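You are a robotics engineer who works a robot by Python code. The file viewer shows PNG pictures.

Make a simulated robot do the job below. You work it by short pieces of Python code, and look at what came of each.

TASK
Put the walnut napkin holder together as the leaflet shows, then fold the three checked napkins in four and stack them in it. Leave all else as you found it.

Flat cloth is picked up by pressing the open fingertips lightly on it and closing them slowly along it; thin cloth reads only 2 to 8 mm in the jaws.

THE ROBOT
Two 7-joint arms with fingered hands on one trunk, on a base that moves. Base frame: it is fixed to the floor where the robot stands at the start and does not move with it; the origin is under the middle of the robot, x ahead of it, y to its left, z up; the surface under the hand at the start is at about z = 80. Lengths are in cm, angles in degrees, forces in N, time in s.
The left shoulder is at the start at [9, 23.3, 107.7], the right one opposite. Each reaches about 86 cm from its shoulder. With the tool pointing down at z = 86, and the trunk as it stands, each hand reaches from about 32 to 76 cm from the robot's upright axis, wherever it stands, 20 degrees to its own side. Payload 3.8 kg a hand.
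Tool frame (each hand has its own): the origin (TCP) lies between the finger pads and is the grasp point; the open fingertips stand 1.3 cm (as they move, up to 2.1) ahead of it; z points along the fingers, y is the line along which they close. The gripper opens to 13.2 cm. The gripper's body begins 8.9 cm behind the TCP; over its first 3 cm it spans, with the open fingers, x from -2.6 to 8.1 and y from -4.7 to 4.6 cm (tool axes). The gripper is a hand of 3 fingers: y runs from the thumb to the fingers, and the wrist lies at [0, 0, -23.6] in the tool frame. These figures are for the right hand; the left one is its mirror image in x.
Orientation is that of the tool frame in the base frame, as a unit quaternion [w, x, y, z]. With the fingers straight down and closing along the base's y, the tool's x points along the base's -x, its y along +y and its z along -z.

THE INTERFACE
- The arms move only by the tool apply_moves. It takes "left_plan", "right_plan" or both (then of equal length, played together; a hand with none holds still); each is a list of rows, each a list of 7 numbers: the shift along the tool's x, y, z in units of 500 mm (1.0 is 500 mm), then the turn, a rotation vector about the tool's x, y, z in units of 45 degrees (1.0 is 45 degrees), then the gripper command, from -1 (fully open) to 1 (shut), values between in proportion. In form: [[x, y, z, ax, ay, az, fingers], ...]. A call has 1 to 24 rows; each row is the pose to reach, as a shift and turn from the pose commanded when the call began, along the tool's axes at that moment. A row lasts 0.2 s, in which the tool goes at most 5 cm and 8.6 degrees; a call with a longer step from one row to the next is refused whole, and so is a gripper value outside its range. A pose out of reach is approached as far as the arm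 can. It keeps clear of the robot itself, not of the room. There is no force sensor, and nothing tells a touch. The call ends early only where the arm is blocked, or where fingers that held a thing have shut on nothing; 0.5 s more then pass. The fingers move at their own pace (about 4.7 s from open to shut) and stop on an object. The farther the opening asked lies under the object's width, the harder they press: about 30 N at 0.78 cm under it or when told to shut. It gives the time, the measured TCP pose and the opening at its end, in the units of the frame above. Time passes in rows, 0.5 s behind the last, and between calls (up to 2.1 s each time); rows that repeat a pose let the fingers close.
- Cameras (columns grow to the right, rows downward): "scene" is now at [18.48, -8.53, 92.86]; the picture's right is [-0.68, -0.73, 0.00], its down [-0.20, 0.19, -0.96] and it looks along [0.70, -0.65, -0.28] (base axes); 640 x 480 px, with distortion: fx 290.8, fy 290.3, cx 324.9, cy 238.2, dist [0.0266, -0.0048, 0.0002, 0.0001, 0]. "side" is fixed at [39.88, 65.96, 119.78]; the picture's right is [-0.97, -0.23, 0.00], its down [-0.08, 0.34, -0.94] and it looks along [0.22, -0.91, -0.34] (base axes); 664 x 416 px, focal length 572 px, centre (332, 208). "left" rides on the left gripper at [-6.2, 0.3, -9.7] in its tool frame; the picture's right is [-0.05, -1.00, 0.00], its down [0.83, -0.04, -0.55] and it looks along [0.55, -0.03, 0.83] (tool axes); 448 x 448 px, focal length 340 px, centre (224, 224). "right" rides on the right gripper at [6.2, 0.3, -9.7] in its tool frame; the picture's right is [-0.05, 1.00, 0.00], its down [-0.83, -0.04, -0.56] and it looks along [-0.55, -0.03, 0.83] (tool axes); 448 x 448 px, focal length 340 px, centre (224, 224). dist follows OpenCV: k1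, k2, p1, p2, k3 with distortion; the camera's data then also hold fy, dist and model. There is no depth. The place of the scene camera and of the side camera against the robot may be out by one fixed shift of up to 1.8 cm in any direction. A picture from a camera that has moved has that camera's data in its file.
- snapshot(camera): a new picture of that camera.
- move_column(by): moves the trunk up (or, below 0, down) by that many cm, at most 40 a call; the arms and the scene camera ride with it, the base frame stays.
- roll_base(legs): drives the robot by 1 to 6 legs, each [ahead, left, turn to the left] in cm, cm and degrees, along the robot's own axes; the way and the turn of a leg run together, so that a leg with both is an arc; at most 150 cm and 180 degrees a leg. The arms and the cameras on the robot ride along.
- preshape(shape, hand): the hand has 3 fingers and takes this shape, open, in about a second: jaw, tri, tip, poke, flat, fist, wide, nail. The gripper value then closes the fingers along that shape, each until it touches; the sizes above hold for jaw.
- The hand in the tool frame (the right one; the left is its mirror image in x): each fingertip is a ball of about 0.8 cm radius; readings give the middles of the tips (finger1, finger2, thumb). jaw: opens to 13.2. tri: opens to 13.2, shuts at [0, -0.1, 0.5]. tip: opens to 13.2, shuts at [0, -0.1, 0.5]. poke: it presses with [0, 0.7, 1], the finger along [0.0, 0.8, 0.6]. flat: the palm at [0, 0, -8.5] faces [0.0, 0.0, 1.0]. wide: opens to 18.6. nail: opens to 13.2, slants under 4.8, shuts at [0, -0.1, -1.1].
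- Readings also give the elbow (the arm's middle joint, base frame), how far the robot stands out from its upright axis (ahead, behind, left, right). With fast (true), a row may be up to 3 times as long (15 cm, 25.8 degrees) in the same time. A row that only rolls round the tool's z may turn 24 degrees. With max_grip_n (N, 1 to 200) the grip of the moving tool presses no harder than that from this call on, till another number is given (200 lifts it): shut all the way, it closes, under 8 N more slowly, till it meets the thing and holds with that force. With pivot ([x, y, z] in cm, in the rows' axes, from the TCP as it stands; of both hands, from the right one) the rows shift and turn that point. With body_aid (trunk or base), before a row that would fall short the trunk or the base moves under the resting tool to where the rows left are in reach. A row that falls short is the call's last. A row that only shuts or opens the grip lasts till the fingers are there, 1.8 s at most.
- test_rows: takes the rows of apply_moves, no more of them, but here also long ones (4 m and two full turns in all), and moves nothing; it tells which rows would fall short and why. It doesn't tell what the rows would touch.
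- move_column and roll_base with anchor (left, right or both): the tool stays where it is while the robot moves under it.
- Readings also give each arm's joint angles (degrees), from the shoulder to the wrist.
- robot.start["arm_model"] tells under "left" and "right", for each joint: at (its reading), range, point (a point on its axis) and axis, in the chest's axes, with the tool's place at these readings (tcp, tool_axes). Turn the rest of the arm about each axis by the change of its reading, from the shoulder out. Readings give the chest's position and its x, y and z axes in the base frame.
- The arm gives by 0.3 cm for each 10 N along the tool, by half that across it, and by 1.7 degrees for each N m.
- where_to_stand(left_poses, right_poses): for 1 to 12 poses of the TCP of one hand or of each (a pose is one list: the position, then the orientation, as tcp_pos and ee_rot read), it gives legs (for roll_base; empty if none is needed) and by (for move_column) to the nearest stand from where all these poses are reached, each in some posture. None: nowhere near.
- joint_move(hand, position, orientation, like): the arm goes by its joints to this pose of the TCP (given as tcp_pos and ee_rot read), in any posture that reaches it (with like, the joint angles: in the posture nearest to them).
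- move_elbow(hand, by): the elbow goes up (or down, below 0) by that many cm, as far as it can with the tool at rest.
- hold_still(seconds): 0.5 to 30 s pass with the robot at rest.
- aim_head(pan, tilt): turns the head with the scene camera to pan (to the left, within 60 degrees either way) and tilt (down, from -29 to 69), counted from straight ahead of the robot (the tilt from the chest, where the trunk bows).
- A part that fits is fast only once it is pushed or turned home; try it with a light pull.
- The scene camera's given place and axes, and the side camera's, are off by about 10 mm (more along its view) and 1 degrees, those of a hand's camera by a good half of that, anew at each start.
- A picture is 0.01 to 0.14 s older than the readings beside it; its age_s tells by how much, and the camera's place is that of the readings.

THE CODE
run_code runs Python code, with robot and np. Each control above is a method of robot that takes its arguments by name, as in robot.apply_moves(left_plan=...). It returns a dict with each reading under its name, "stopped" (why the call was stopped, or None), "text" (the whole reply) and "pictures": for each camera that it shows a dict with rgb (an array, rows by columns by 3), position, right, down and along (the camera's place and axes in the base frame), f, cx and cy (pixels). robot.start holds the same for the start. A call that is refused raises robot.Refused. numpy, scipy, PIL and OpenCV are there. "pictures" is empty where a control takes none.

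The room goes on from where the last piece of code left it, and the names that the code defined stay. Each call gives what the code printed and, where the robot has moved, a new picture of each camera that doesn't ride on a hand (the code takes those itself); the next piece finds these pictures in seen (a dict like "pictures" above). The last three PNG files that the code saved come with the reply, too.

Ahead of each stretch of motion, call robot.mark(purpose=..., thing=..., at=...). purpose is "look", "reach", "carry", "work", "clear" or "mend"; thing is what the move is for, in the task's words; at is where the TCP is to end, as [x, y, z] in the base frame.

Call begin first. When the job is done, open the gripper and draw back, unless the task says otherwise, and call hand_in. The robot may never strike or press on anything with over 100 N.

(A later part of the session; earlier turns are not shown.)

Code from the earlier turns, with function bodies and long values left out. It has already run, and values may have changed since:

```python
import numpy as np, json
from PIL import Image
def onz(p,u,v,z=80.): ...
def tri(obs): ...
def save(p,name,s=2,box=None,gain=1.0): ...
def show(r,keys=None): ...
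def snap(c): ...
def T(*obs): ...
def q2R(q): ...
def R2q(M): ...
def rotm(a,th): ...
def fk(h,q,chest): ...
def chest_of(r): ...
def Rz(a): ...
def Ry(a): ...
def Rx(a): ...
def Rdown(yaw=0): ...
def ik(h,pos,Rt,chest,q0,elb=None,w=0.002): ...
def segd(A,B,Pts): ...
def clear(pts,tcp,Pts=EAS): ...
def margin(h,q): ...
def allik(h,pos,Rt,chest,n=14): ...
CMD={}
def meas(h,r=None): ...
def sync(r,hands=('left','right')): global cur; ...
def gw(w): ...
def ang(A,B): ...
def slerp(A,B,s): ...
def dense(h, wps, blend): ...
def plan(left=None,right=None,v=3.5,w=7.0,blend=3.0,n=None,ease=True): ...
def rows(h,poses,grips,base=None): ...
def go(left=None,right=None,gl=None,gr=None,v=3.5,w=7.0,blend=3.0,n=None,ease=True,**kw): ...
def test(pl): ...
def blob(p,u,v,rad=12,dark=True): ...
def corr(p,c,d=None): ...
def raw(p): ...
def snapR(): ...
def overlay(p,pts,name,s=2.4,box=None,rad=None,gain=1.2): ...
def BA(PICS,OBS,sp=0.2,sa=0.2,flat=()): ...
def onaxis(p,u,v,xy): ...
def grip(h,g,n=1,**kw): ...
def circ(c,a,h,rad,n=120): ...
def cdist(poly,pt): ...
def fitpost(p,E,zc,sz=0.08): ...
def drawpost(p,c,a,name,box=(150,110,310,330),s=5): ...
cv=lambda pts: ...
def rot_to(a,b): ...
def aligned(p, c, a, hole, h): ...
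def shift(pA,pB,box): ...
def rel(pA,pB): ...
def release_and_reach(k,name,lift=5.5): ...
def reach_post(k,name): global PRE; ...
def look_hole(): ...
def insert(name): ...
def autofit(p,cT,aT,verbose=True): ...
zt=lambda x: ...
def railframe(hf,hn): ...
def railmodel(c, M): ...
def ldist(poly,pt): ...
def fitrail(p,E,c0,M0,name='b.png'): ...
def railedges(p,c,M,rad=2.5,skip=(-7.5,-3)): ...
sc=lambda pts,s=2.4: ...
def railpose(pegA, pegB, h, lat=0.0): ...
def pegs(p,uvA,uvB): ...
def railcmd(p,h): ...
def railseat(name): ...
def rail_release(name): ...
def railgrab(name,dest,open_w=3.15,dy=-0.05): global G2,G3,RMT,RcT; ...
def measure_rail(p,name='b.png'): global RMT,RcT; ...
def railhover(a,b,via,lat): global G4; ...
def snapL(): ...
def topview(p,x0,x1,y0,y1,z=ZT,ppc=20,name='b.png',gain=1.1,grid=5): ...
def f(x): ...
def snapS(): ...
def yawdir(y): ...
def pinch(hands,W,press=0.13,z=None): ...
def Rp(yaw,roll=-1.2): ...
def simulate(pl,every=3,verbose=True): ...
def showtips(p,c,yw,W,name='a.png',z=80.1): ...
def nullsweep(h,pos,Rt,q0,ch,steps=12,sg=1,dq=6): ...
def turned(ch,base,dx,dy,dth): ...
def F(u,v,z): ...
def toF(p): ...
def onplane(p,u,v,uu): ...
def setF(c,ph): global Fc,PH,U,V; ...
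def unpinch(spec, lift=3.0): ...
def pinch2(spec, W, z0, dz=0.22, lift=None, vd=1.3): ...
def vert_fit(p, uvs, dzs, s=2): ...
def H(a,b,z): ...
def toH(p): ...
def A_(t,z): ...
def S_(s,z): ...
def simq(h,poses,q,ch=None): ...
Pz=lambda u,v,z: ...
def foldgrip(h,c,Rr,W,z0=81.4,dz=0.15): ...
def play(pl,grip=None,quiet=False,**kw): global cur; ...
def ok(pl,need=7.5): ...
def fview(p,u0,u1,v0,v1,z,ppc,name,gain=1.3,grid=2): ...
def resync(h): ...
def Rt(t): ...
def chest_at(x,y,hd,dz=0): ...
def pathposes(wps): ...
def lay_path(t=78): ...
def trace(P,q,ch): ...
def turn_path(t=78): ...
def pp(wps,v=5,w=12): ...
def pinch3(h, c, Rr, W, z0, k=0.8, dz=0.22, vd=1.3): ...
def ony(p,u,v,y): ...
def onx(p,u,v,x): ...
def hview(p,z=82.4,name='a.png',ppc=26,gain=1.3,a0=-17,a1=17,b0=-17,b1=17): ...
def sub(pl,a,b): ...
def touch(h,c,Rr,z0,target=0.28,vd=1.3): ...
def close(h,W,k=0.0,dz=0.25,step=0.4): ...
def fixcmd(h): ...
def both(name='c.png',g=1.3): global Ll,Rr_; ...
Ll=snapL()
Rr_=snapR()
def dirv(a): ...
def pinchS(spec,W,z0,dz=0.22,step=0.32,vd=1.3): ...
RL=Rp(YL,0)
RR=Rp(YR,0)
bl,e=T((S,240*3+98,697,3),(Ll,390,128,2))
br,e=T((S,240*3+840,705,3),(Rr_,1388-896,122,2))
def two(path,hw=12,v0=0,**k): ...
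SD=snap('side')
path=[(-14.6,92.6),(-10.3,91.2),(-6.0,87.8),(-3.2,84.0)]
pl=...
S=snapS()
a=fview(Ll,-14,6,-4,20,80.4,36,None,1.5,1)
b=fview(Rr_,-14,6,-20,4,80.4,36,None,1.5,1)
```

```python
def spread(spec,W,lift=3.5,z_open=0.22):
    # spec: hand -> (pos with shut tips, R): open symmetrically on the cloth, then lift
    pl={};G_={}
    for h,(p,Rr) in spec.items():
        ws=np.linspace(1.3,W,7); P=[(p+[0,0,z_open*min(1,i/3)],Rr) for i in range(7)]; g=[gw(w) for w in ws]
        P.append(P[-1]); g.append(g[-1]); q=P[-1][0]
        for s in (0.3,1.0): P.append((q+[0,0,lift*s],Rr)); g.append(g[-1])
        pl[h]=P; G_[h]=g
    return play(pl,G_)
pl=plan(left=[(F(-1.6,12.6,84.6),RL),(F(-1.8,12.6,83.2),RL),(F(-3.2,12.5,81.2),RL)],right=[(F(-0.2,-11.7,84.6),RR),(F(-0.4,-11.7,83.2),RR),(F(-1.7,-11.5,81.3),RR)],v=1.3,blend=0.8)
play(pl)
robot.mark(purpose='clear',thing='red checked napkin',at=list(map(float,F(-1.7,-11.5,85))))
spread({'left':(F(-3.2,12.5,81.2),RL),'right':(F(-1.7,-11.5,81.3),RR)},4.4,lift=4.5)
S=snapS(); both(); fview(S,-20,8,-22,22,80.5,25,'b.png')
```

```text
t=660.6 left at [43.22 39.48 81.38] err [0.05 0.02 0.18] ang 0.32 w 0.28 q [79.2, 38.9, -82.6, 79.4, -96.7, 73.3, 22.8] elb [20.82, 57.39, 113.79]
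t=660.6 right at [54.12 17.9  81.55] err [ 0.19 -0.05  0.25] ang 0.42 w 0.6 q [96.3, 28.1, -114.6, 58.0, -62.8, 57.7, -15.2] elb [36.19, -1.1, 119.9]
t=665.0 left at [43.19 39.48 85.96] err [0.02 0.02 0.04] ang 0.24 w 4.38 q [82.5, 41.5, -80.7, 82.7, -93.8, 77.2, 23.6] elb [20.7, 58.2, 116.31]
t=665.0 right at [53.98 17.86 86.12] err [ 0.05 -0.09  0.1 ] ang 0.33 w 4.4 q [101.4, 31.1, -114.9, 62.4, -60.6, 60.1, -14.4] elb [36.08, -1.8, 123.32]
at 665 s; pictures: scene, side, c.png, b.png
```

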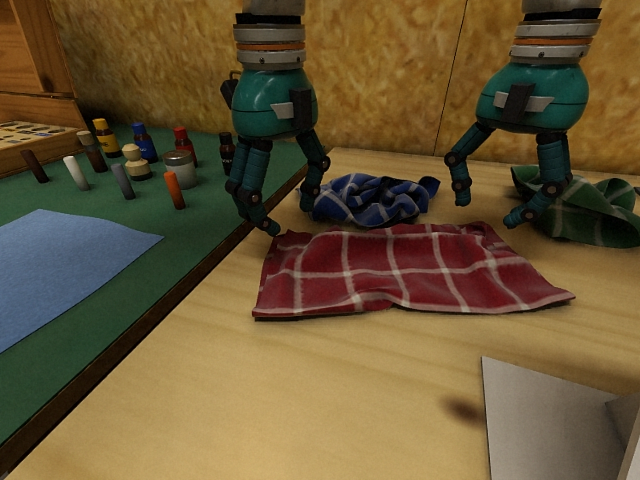

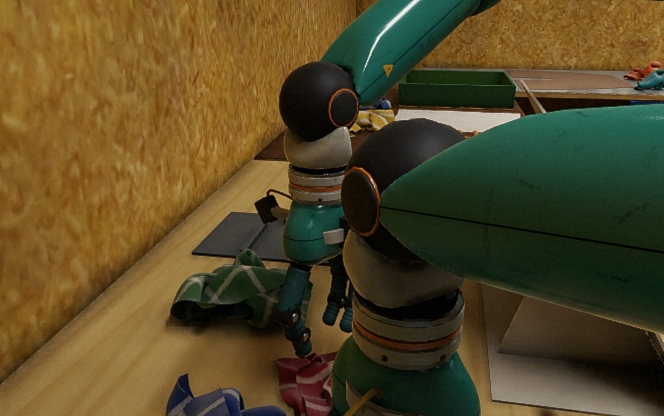

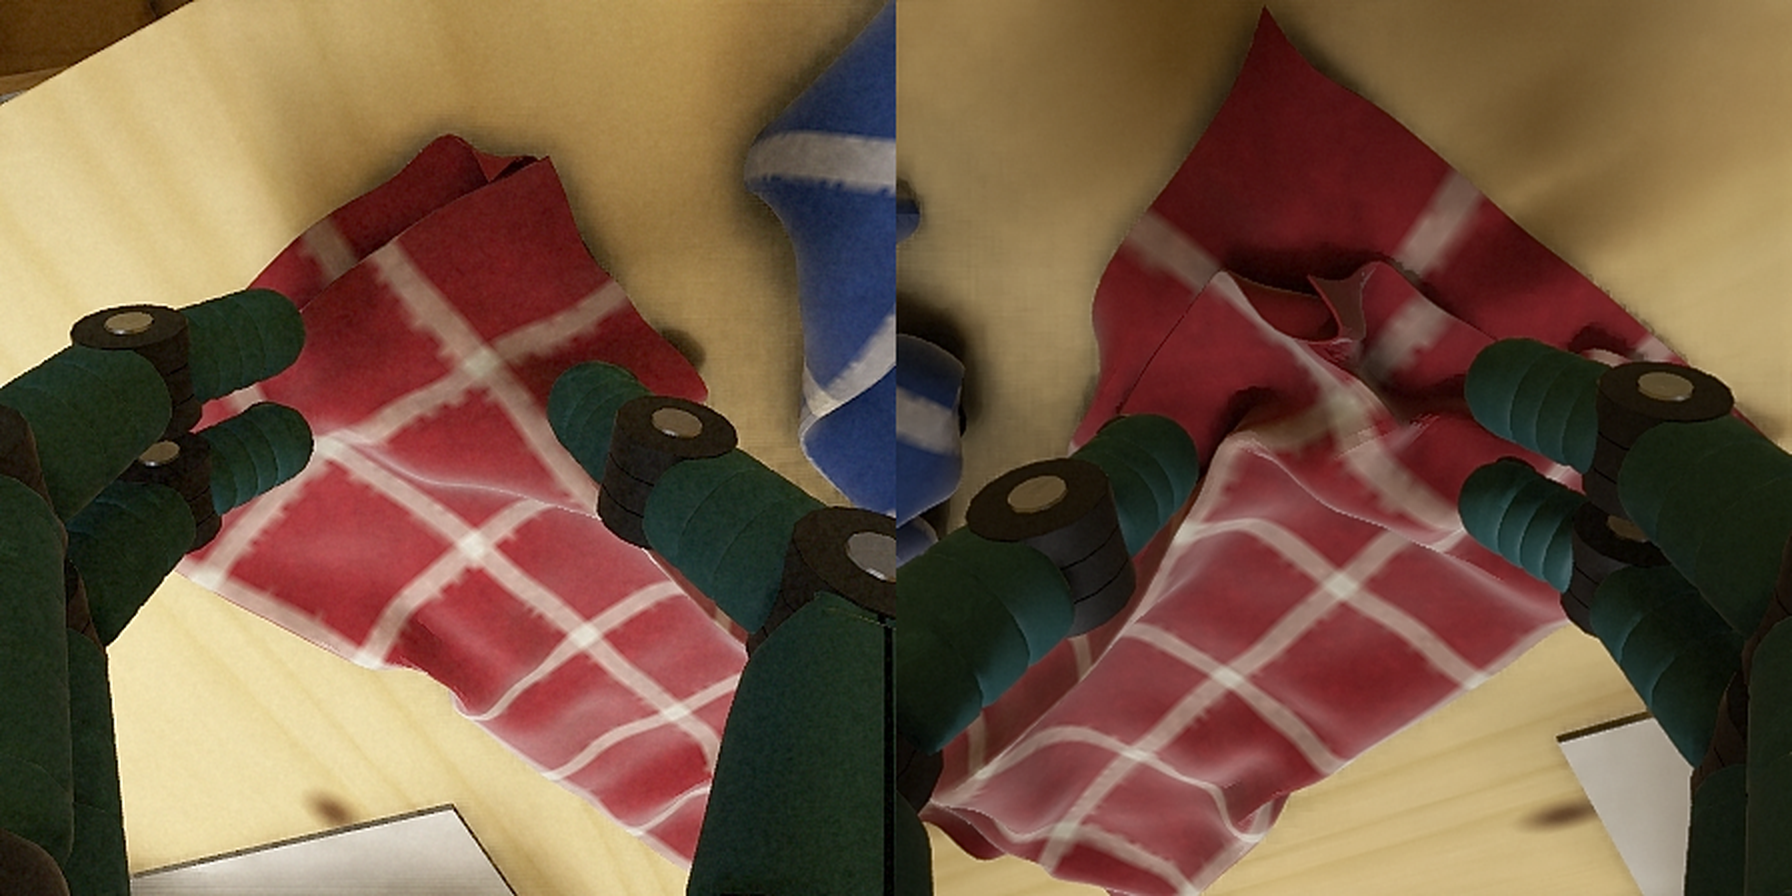

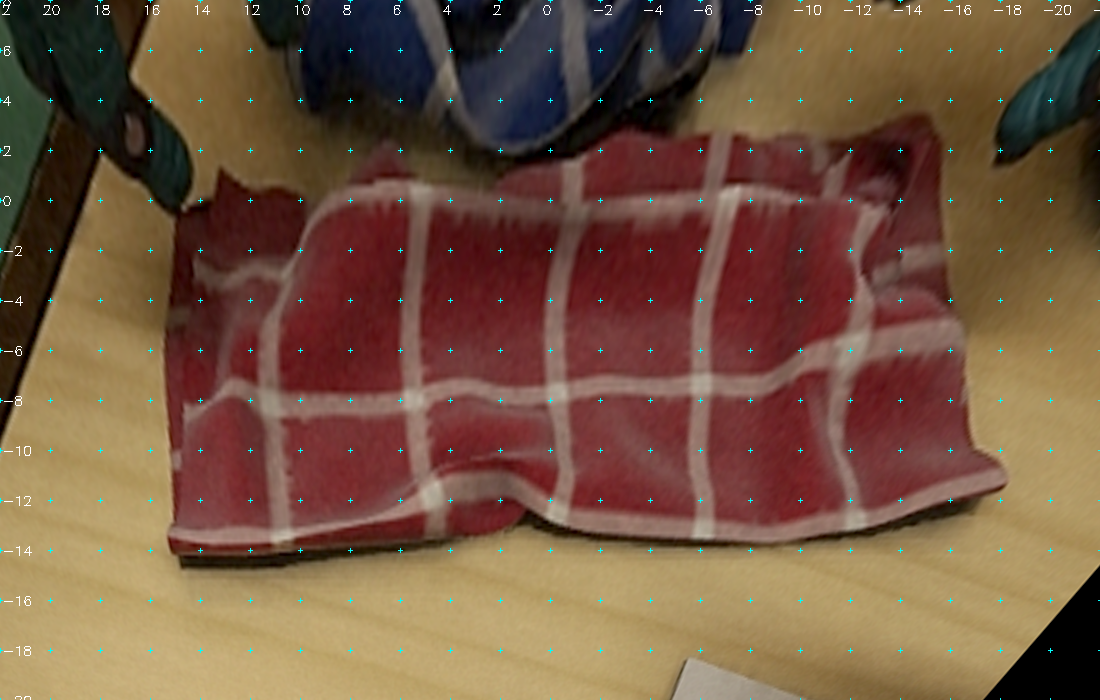

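```python
robot.mark(purpose='reach',thing='red checked napkin (end of the strip)',at=list(map(float,F(-6.6,11.8,81.2))))
YE=25; RE=Rp(YE,-0.3)
pl=plan(left=[(F(-6.6,11.8,84.5),RE)],right=[(F(-3,-15,92),Rp(170,0)),(F(-8,-28,97),Rp(203,0))],v=3,w=7)
if ok(pl): play(pl)
Ll=snapL(); showtips(Ll,F(-6.6,11.8,0),YE,4.4,'a.png',z=80.4); fview(Ll,-16,4,2,20,80.4,40,'b.png',1.5,1); S=snapS(); fview(S,-20,8,-22,22,80.5,25,'c.png')
```

```text
left end q [ 82.  42. -83.  90. -96.  76. -12.] elbow [ 21.  58. 116.] wrist [ 40.  37. 108.] min clear [42.5 23.7 23.7] margin 38 ik err 0.01
right end q [ 107.   62. -111.   81.  -65.   69.  -69.] elbow [ 33. -18. 130.] wrist [ 55.   0. 121.] min clear [16.1 16.5 23.1] margin 33 ik err 0.0
t=667.2 left at [40.36 37.44 84.61] err [ 0.05 -0.04  0.11] ang 0.45 w 4.38 q [82.0, 41.7, -83.0, 89.8, -96.0, 75.8, -12.4] elb [20.6, 58.38, 116.0]
t=667.2 right at [54.65  0.23 97.22] err [ 0.07 -0.07  0.22] ang 0.31 w 4.4 q [107.4, 62.2, -110.9, 81.4, -65.1, 69.1, -69.0] elb [32.51, -17.6, 130.21]
at 667 s; pictures: scene, side, a.png, b.png, c.png
```

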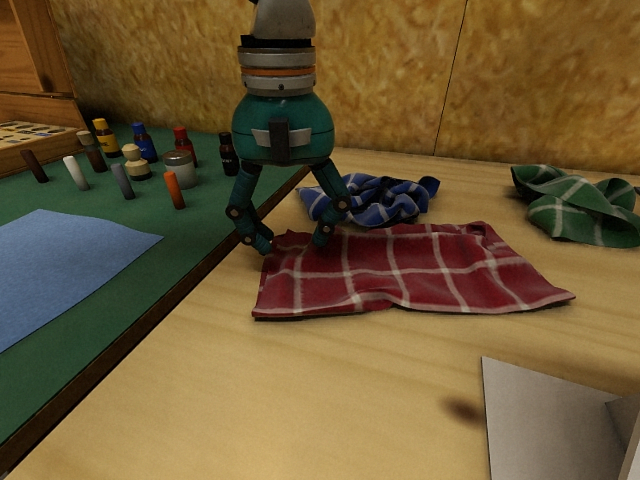

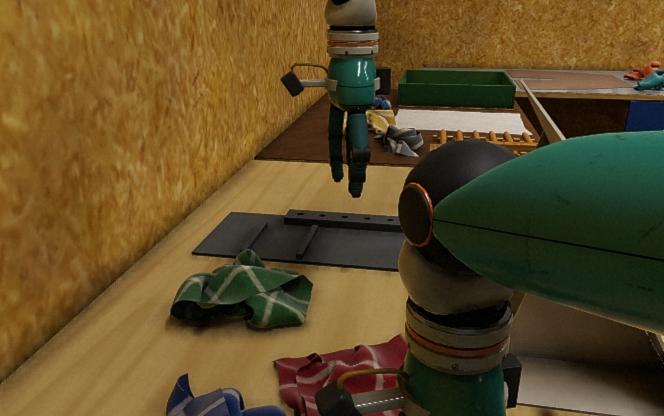

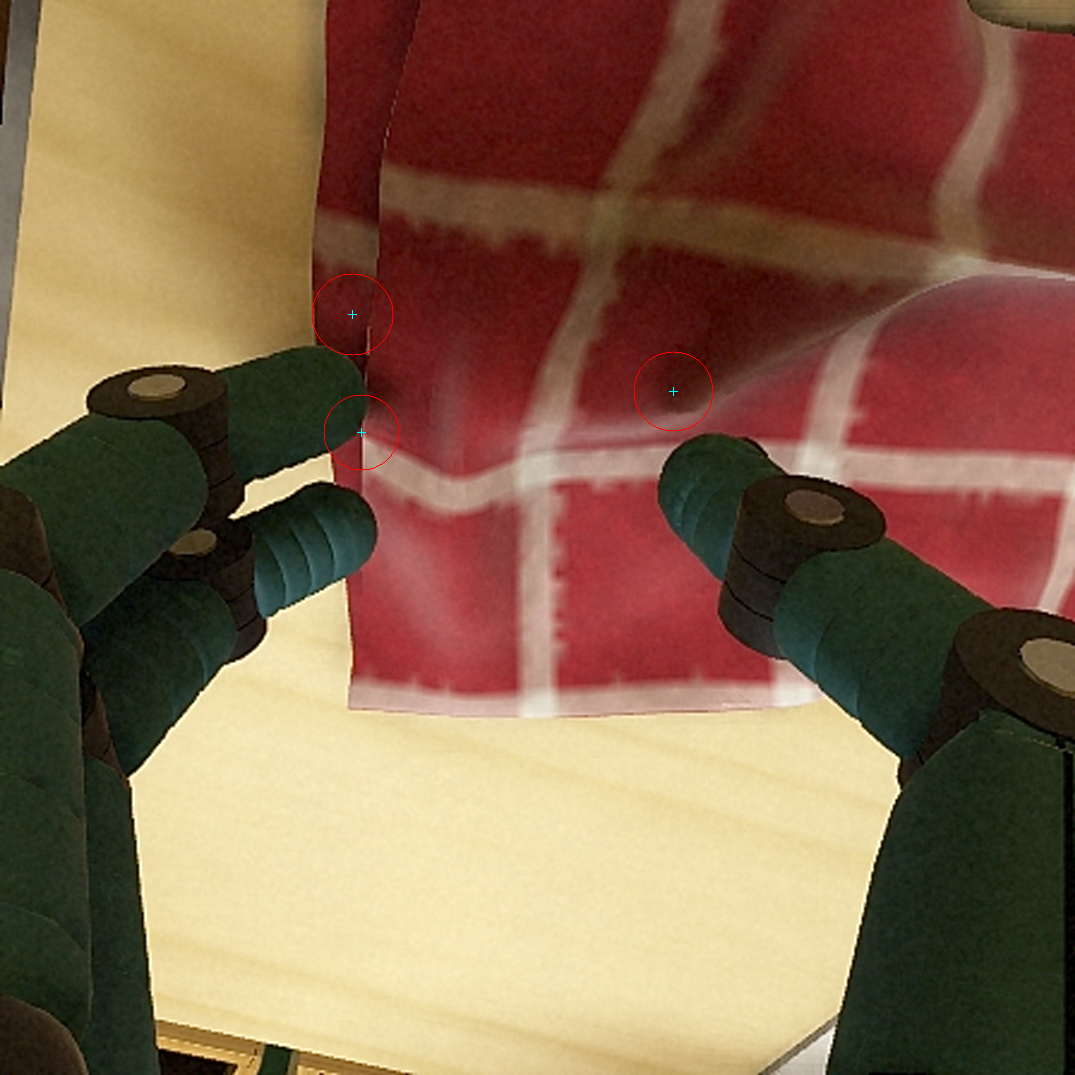

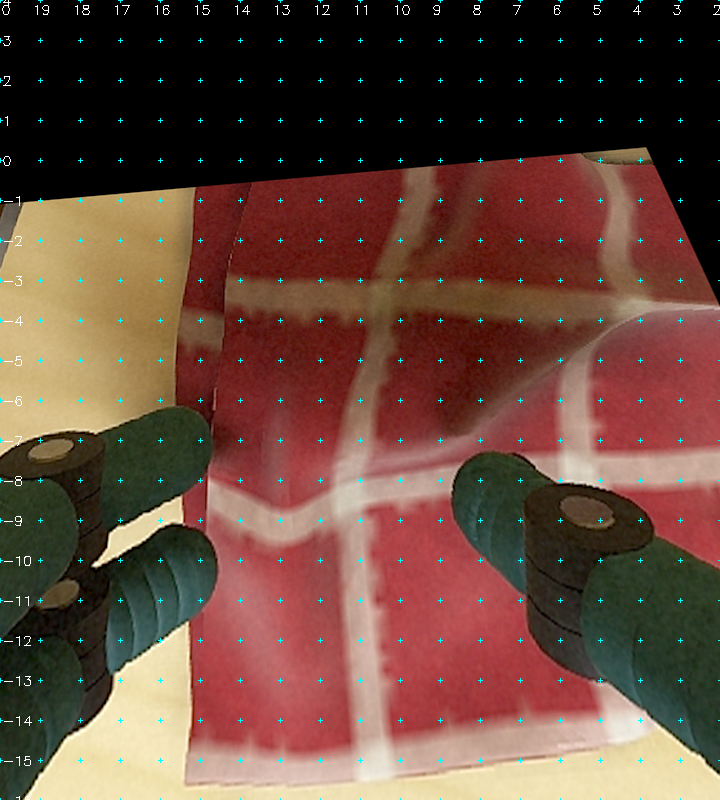

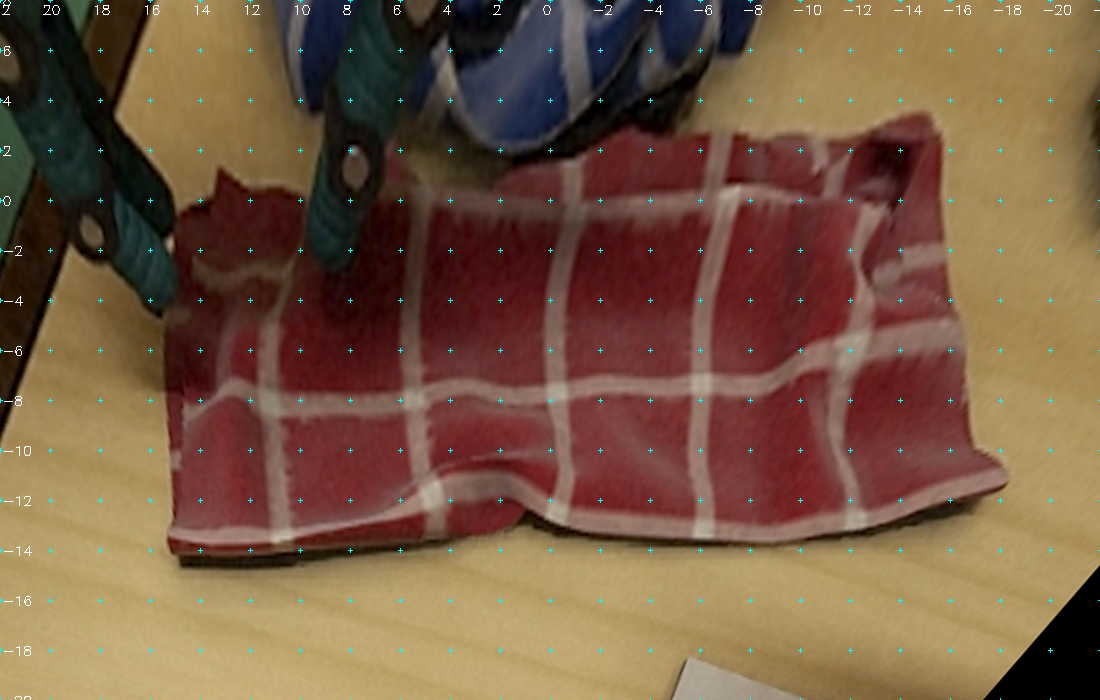

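```python
G=F(-6.7,11.75,0)
touch('left',G,RE,81.2,target=0.2)
r=close('left',4.4,k=0.8,step=0.35)
print(toF(CMD['left'][0]))
robot.mark(purpose='work',thing='red checked napkin (second fold)',at=list(map(float,F(-5.5,-8.2,83))))
RE0=Rp(YE,0)
if r['left_gripper_width']>0.4: go(left=[(F(-6.7,9.3,83.5),RE0),(F(-6.5,7,86.5),RE0)],v=2)
S=snapS(); Ll=snapL(); save(S,'a.png',3,box=(200,130,620,340),gain=1.4); save(Ll,'b.png',2,gain=1.4)
```

```text
touch 81.2 give 0.23 [[-1.21, 2.94, 0.46], [1.16, 2.99, 0.48], [0.02, -3.1, 0.43]]
t=671.6 left at [41.14 35.64 81.21] err [ 0.09 -0.02  0.26] ang 0.38 w 0.55 q [80.0, 36.5, -84.2, 84.3, -98.3, 73.6, -12.6] elb [21.5, 56.22, 113.81]
[[-1.2, 0.62, 0.3], [1.17, 0.63, 0.28], [0.01, -0.29, -0.06]]
[-6.6  9.8 81. ]
t=672.9 left at [42.28 33.07 86.6 ] err [-0.   -0.03  0.1 ] ang 0.6 w 0.53 q [85.2, 34.9, -81.5, 84.1, -94.4, 78.6, -11.1] elb [22.7, 54.67, 116.49]
at 673 s; pictures: scene, side, a.png, b.png
```

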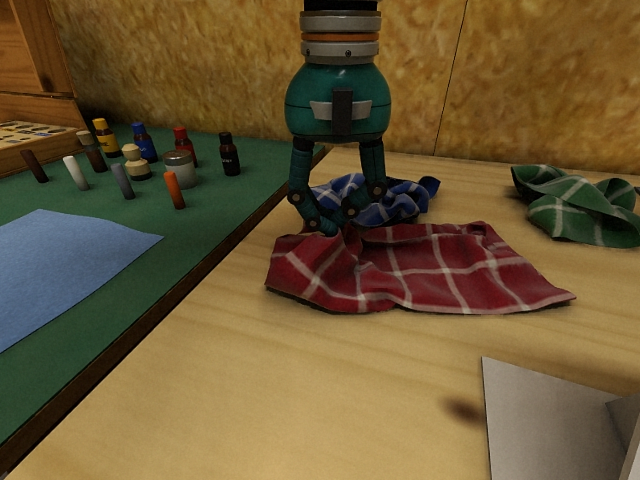

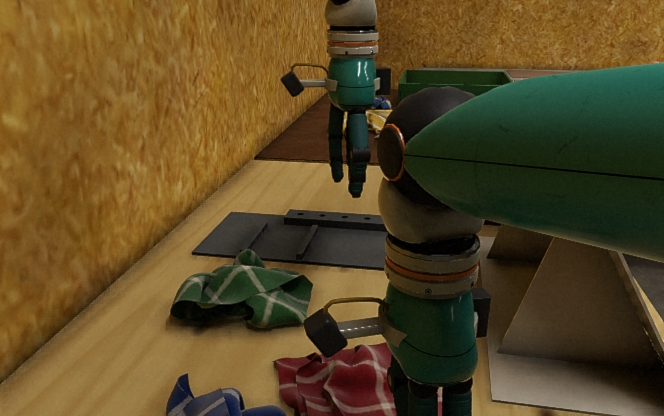

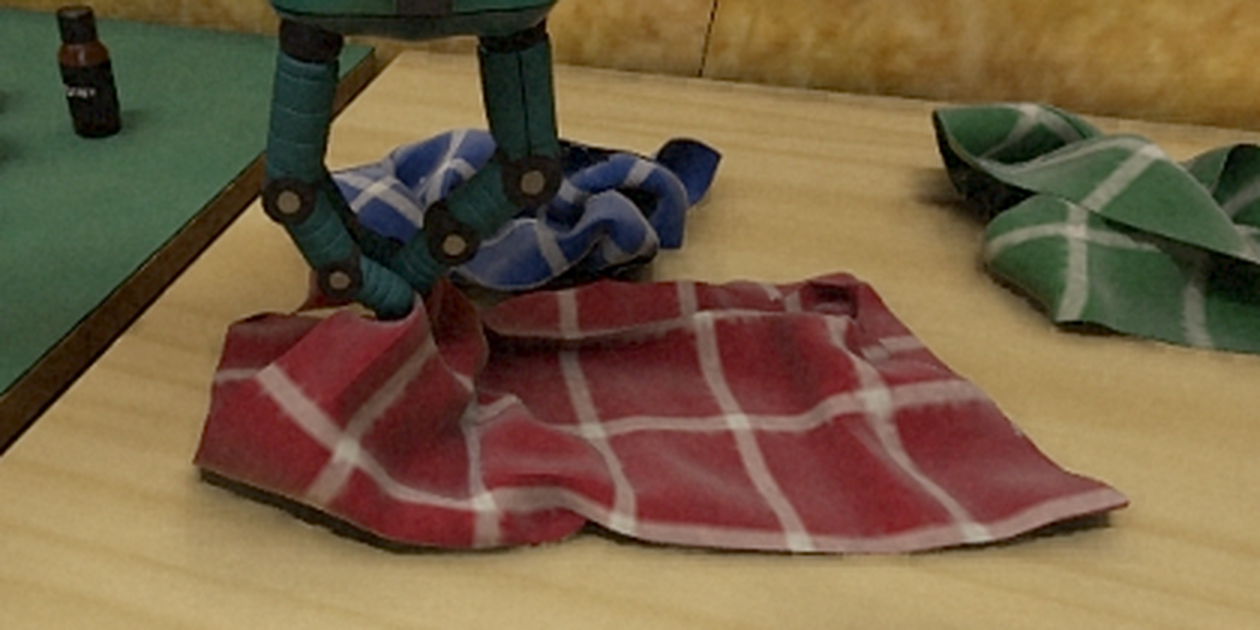

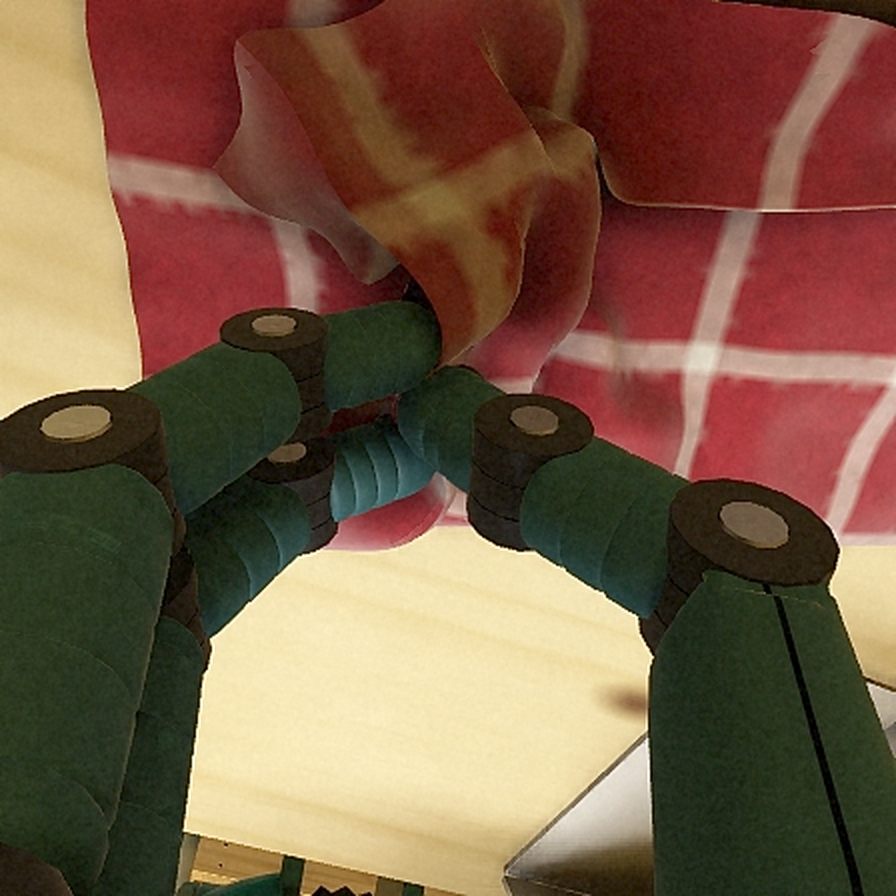

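```python
robot.mark(purpose='mend',thing='red checked napkin (end of the strip)',at=list(map(float,F(-6.6,11,83.5))))
go(left=[(F(-6.6,10.2,84.0),RE0),(F(-6.6,9.6,81.45),RE)],v=1.6,blend=1,quiet=True)
ws=[1.3,1.8,2.3,2.8,3.3,3.8,4.3,4.6,4.6]; zs=[0,0.05,0.1,0.15,0.5,1.2,2.0,2.6,2.6]
play({'left':[(F(-6.6,9.6+0.8*((w+1.7)/2-0.65)*(0.85),81.45+z),RE) for w,z in zip(ws,zs)]},{'left':[gw(w) for w in ws]})
Ll=snapL(); showtips(Ll,CMD['left'][0],YE,4.6,'a.png',z=80.4); fview(Ll,-16,4,2,20,80.4,40,'b.png',1.5,1); S=snapS(); fview(S,-20,8,-22,22,80.5,25,'c.png'); print(toF(CMD['left'][0]))
```

```text
t=676.8 left at [40.53 37.01 84.15] err [ 0.02 -0.01  0.1 ] ang 0.3 w 4.5 q [82.3, 40.8, -83.7, 89.0, -95.9, 75.1, -12.1] elb [20.8, 57.89, 115.8]
[-6.6 11.3 84. ]
at 677 s; pictures: scene, side, a.png, b.png, c.png
```

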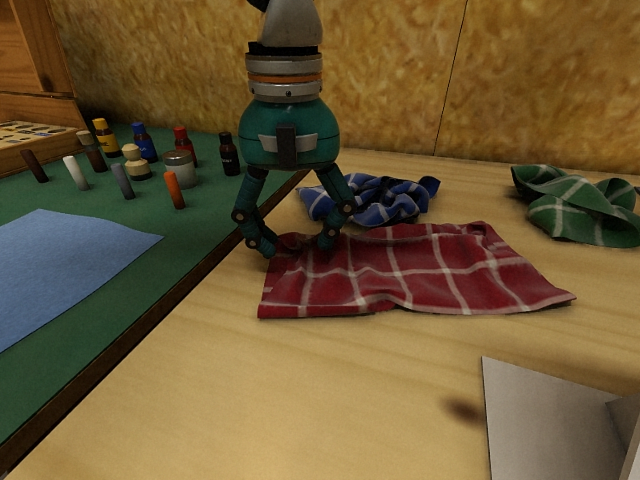

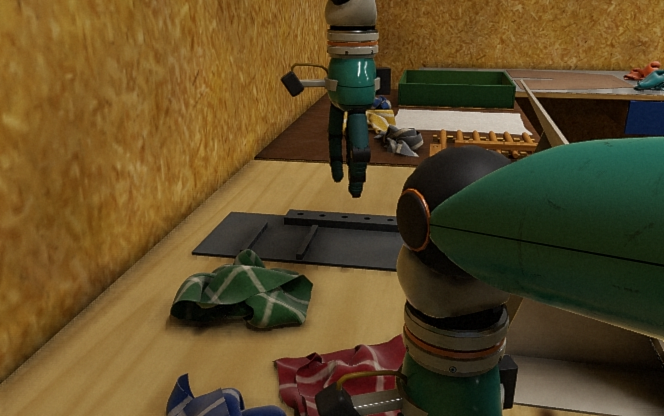

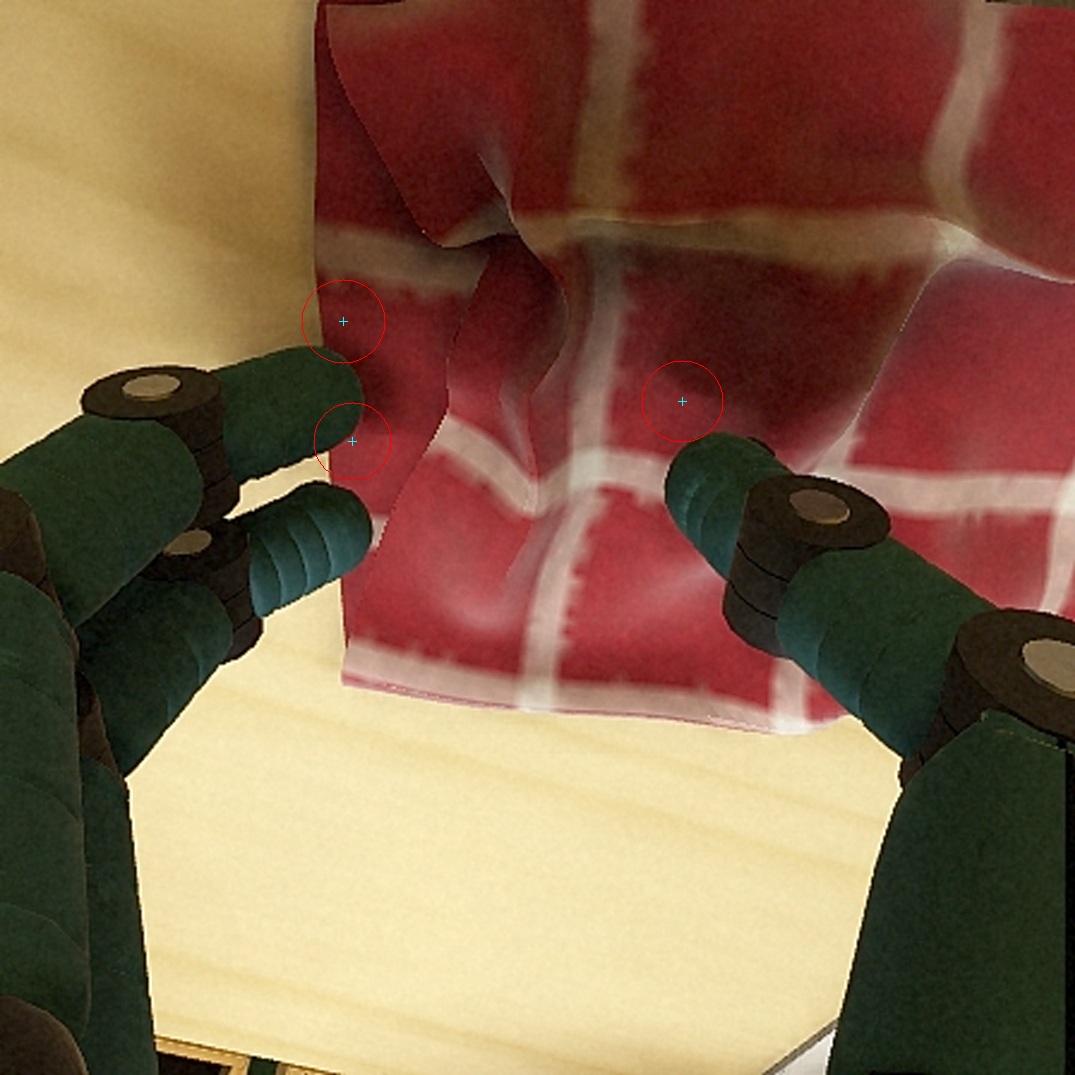

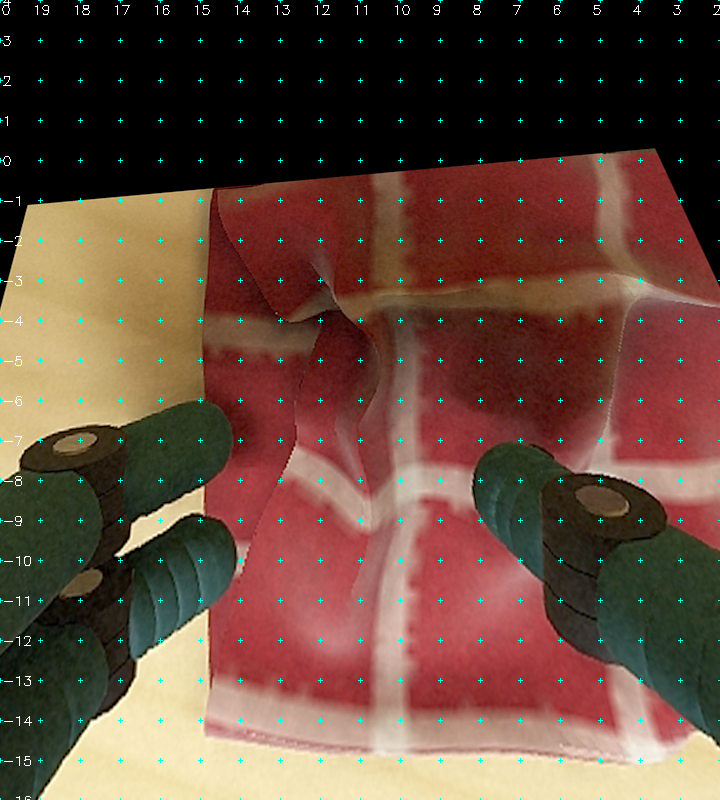

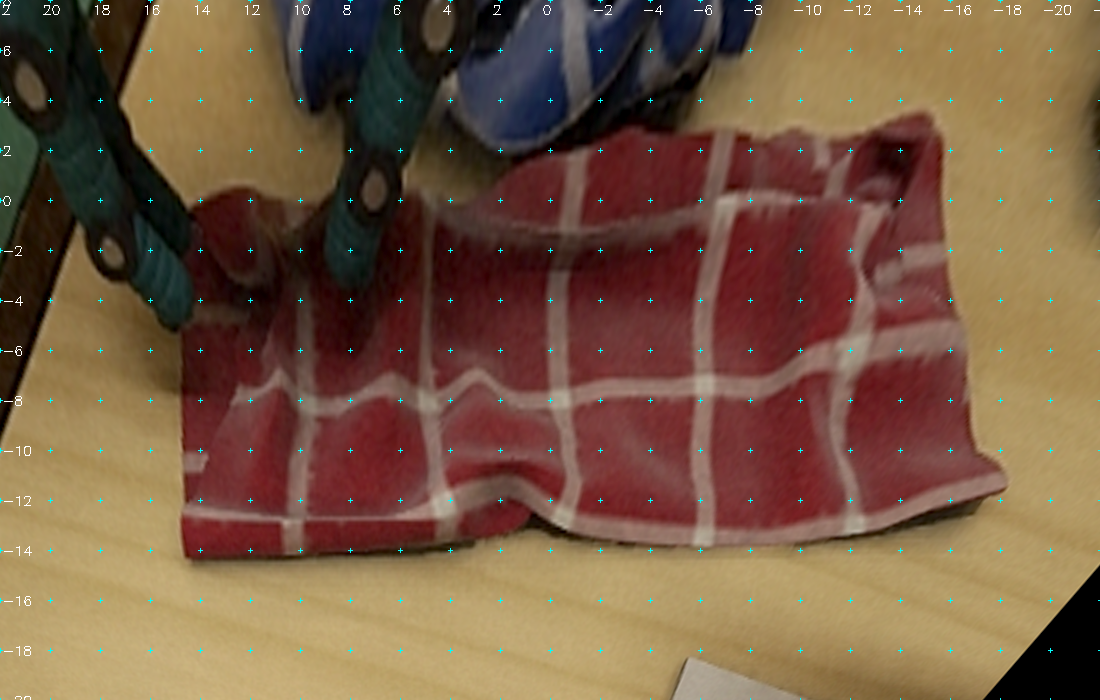

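```python
G=F(-6.5,13.4-3.1,0)
touch('left',G,RE,81.12,target=0.25)
r=close('left',4.5,k=0.8,step=0.35)
print(toF(CMD['left'][0]))
robot.mark(purpose='work',thing='red checked napkin (second fold)',at=list(map(float,F(-5.5,-8.2,83))))
if r['left_gripper_width']>0.4: go(left=[(F(-6.5,7.8,83.5),RE0),(F(-6.4,6,86.2),RE0)],v=2)
S=snapS(); Ll=snapL(); save(S,'a.png',3,box=(200,130,620,340),gain=1.4); save(Ll,'b.png',2,gain=1.4)
```

```text
touch 81.12 give 0.28 [[-1.24, 3.14, 0.46], [1.23, 3.09, 0.45], [0.0, -3.28, 0.35]]
t=681.1 left at [41.92 34.47 81.15] err [0.1  0.1  0.28] ang 0.34 w 0.88 q [80.9, 34.1, -84.7, 81.6, -97.7, 73.4, -12.6] elb [22.22, 54.9, 113.72]
[[-1.2, 0.71, 0.3], [1.27, 0.68, 0.34], [-0.02, -0.6, 0.0]]
[-6.4  8.3 80.9]
t=682.4 left at [42.76 32.21 86.34] err [-0.   -0.01  0.14] ang 0.54 w 0.85 q [85.8, 33.1, -82.1, 82.0, -94.0, 78.2, -11.3] elb [23.21, 53.69, 116.4]
at 683 s; pictures: scene, side, a.png, b.png
```

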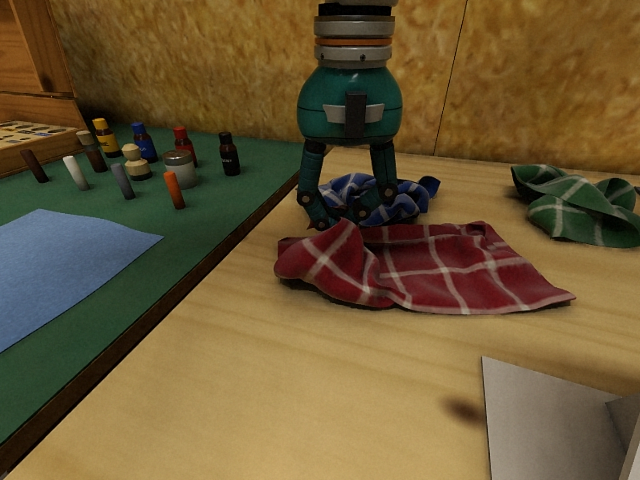

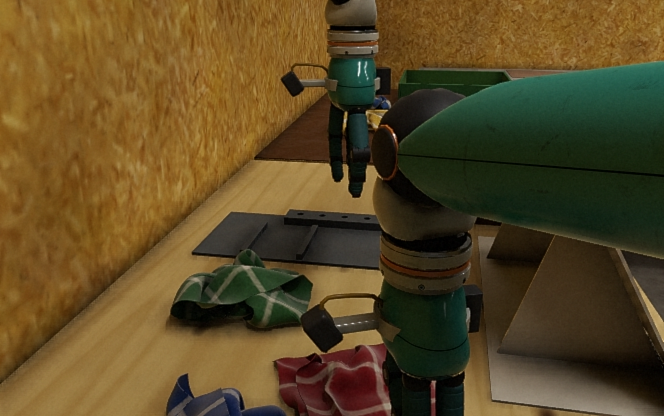

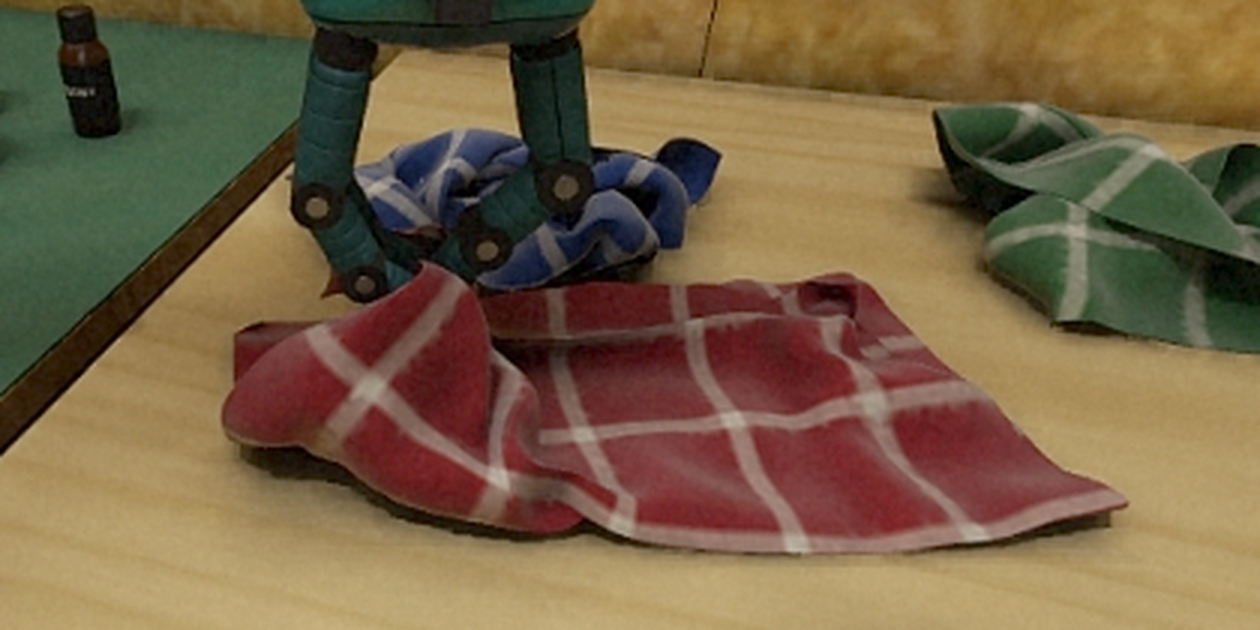

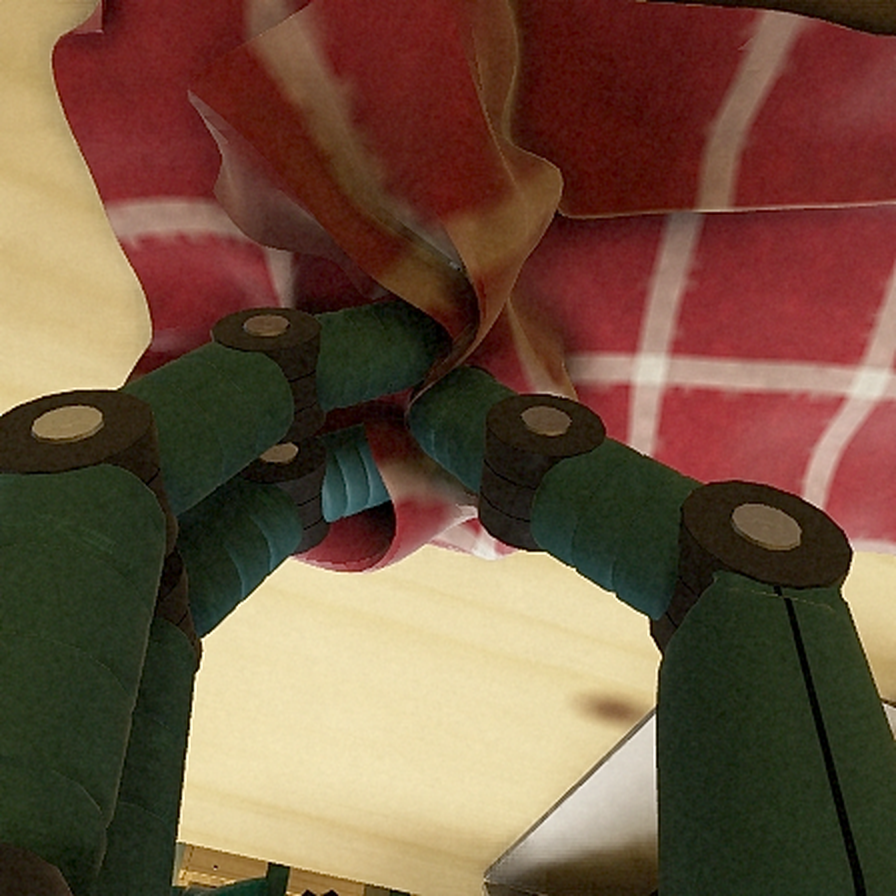

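```python
fview(Ll,-16,4,-2,20,80.3,40,'b.png',1.6,1); save(S,'a.png',8,box=(262,200,412,320),gain=1.7); SD=snap('side')
```

```text
at 683 s; pictures: b.png, a.png
```

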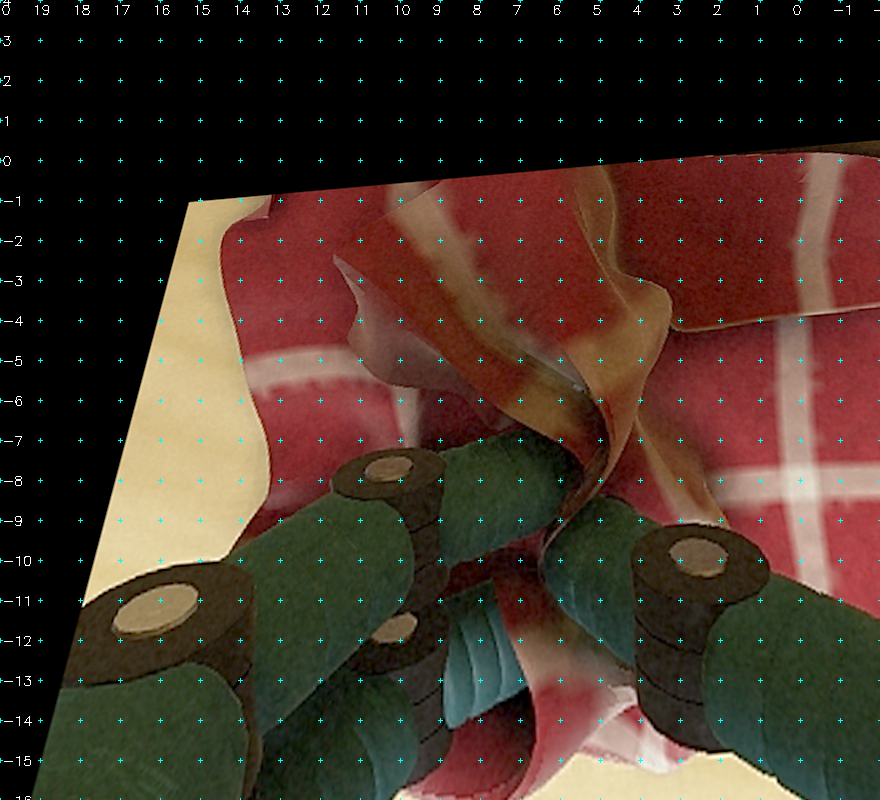

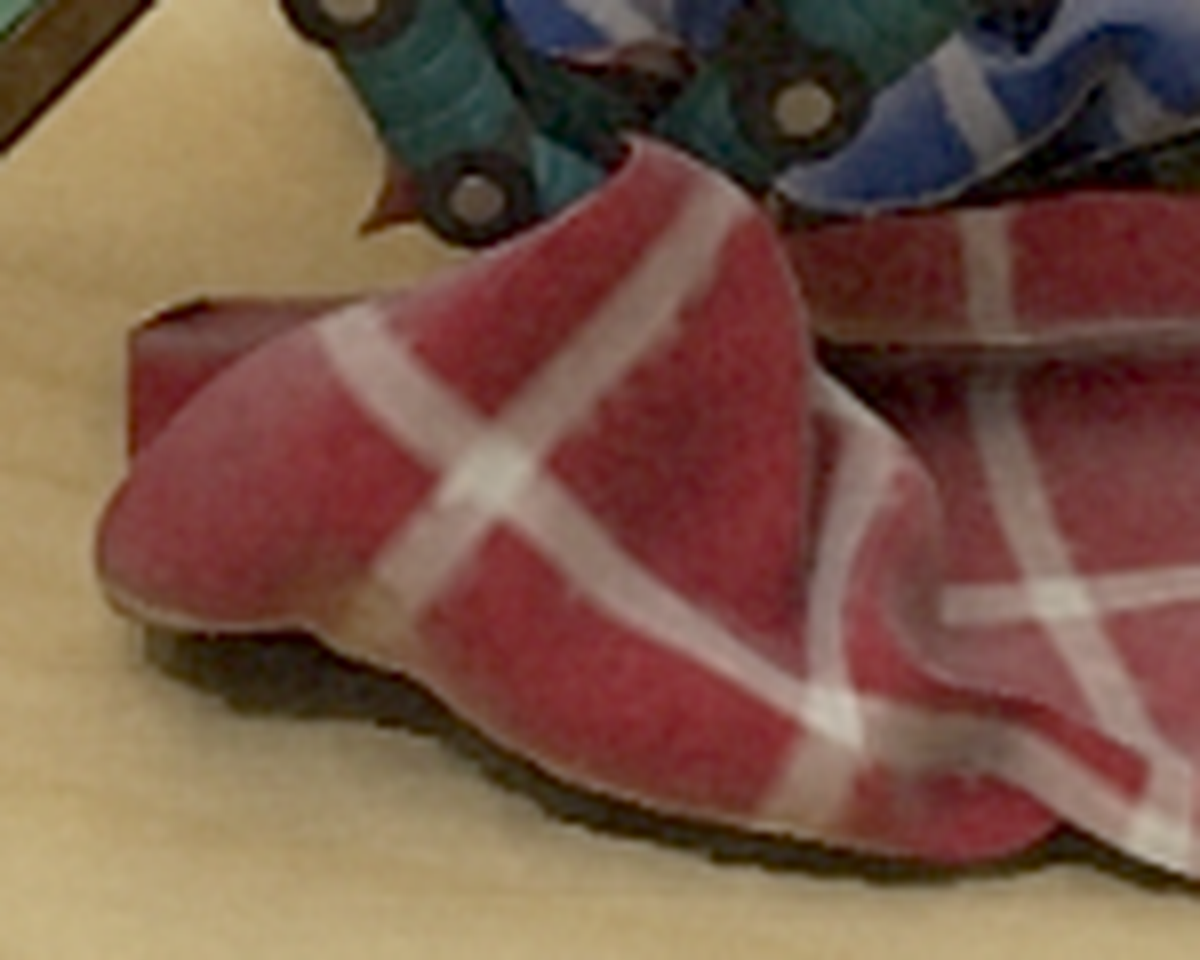

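```python
robot.mark(purpose='mend',thing='red checked napkin (end of the strip)',at=list(map(float,F(-6.6,11,83.5))))
go(left=[(F(-6.5,8.8,84.0),RE0),(F(-6.5,8.3,81.4),RE)],v=1.6,blend=1,quiet=True)
ws=[1.3,1.8,2.3,2.8,3.3,3.8,4.3,4.6,4.6]; zs=[0,0.0,0.05,0.1,0.15,0.2,0.6,1.6,3.0]
play({'left':[(F(-6.5,8.3+((w+1.7)/2-0.65)*0.9,81.35+z),RE) for w,z in zip(ws,zs)]},{'left':[gw(w) for w in ws]},quiet=True)
robot.mark(purpose='reach',thing='red checked napkin (end of the strip)',at=list(map(float,F(-6.6,12,81.2))))
YE=205; RE=Rp(YE,-0.8)
pl=plan(left=[(F(-6,14,92),Rp(25,0)),((36,52,100),Rp(40,0)),((33,54,101),Rp(45,0))],right=[(F(-7.5,-15,96),Rp(204,0)),(F(-6.6,6,90),RE),(F(-6.6,11.5,85),RE)],v=3.2)
print([round(np.linalg.norm(a[0]-b[0])) for a,b in zip(pl['left'],pl['right'])])
if ok(pl): play(pl,{'right':gw(5.2)})
Rr_=snapR(); showtips(Rr_,F(-6.6,11.5,0),YE,5.2,'a.png',z=80.3); fview(Rr_,-16,4,2,20,80.4,40,'b.png',1.5,1); S=snapS(); fview(S,-20,8,-22,22,80.5,25,'c.png')
```

```text
[39, 36, 34, 31, 29, 27, 26, 25, 24, 23, 22, 22, 23, 24, 24]
left end q [ 88.  77. -74. 107. -80.  87.  -8.] elbow [  7.  69. 126.] wrist [ 33.  54. 125.] min clear [42.3 23.4 23.3] margin 28 ik err 0.01
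right end q [ 104.    6. -107.   56.  -66.   64.  -38.] elbow [ 32.  12. 121.] wrist [ 40.  38. 109.] min clear [13.4 10.9 16.7] margin 29 ik err 0.0
t=690.5 left at [ 33.18  54.01 101.08] err [0.18 0.01 0.08] ang 0.53 w 4.58 q [88.5, 76.5, -74.7, 106.7, -80.2, 86.8, -8.7] elb [7.52, 69.29, 125.9]
t=690.5 right at [40.45 37.17 85.12] err [ 0.02 -0.04  0.12] ang 0.25 w 5.2 q [104.0, 6.1, -107.0, 57.0, -66.4, 64.0, -37.5] elb [31.6, 11.49, 120.89]
at 691 s; pictures: scene, side, a.png, b.png, c.png
```

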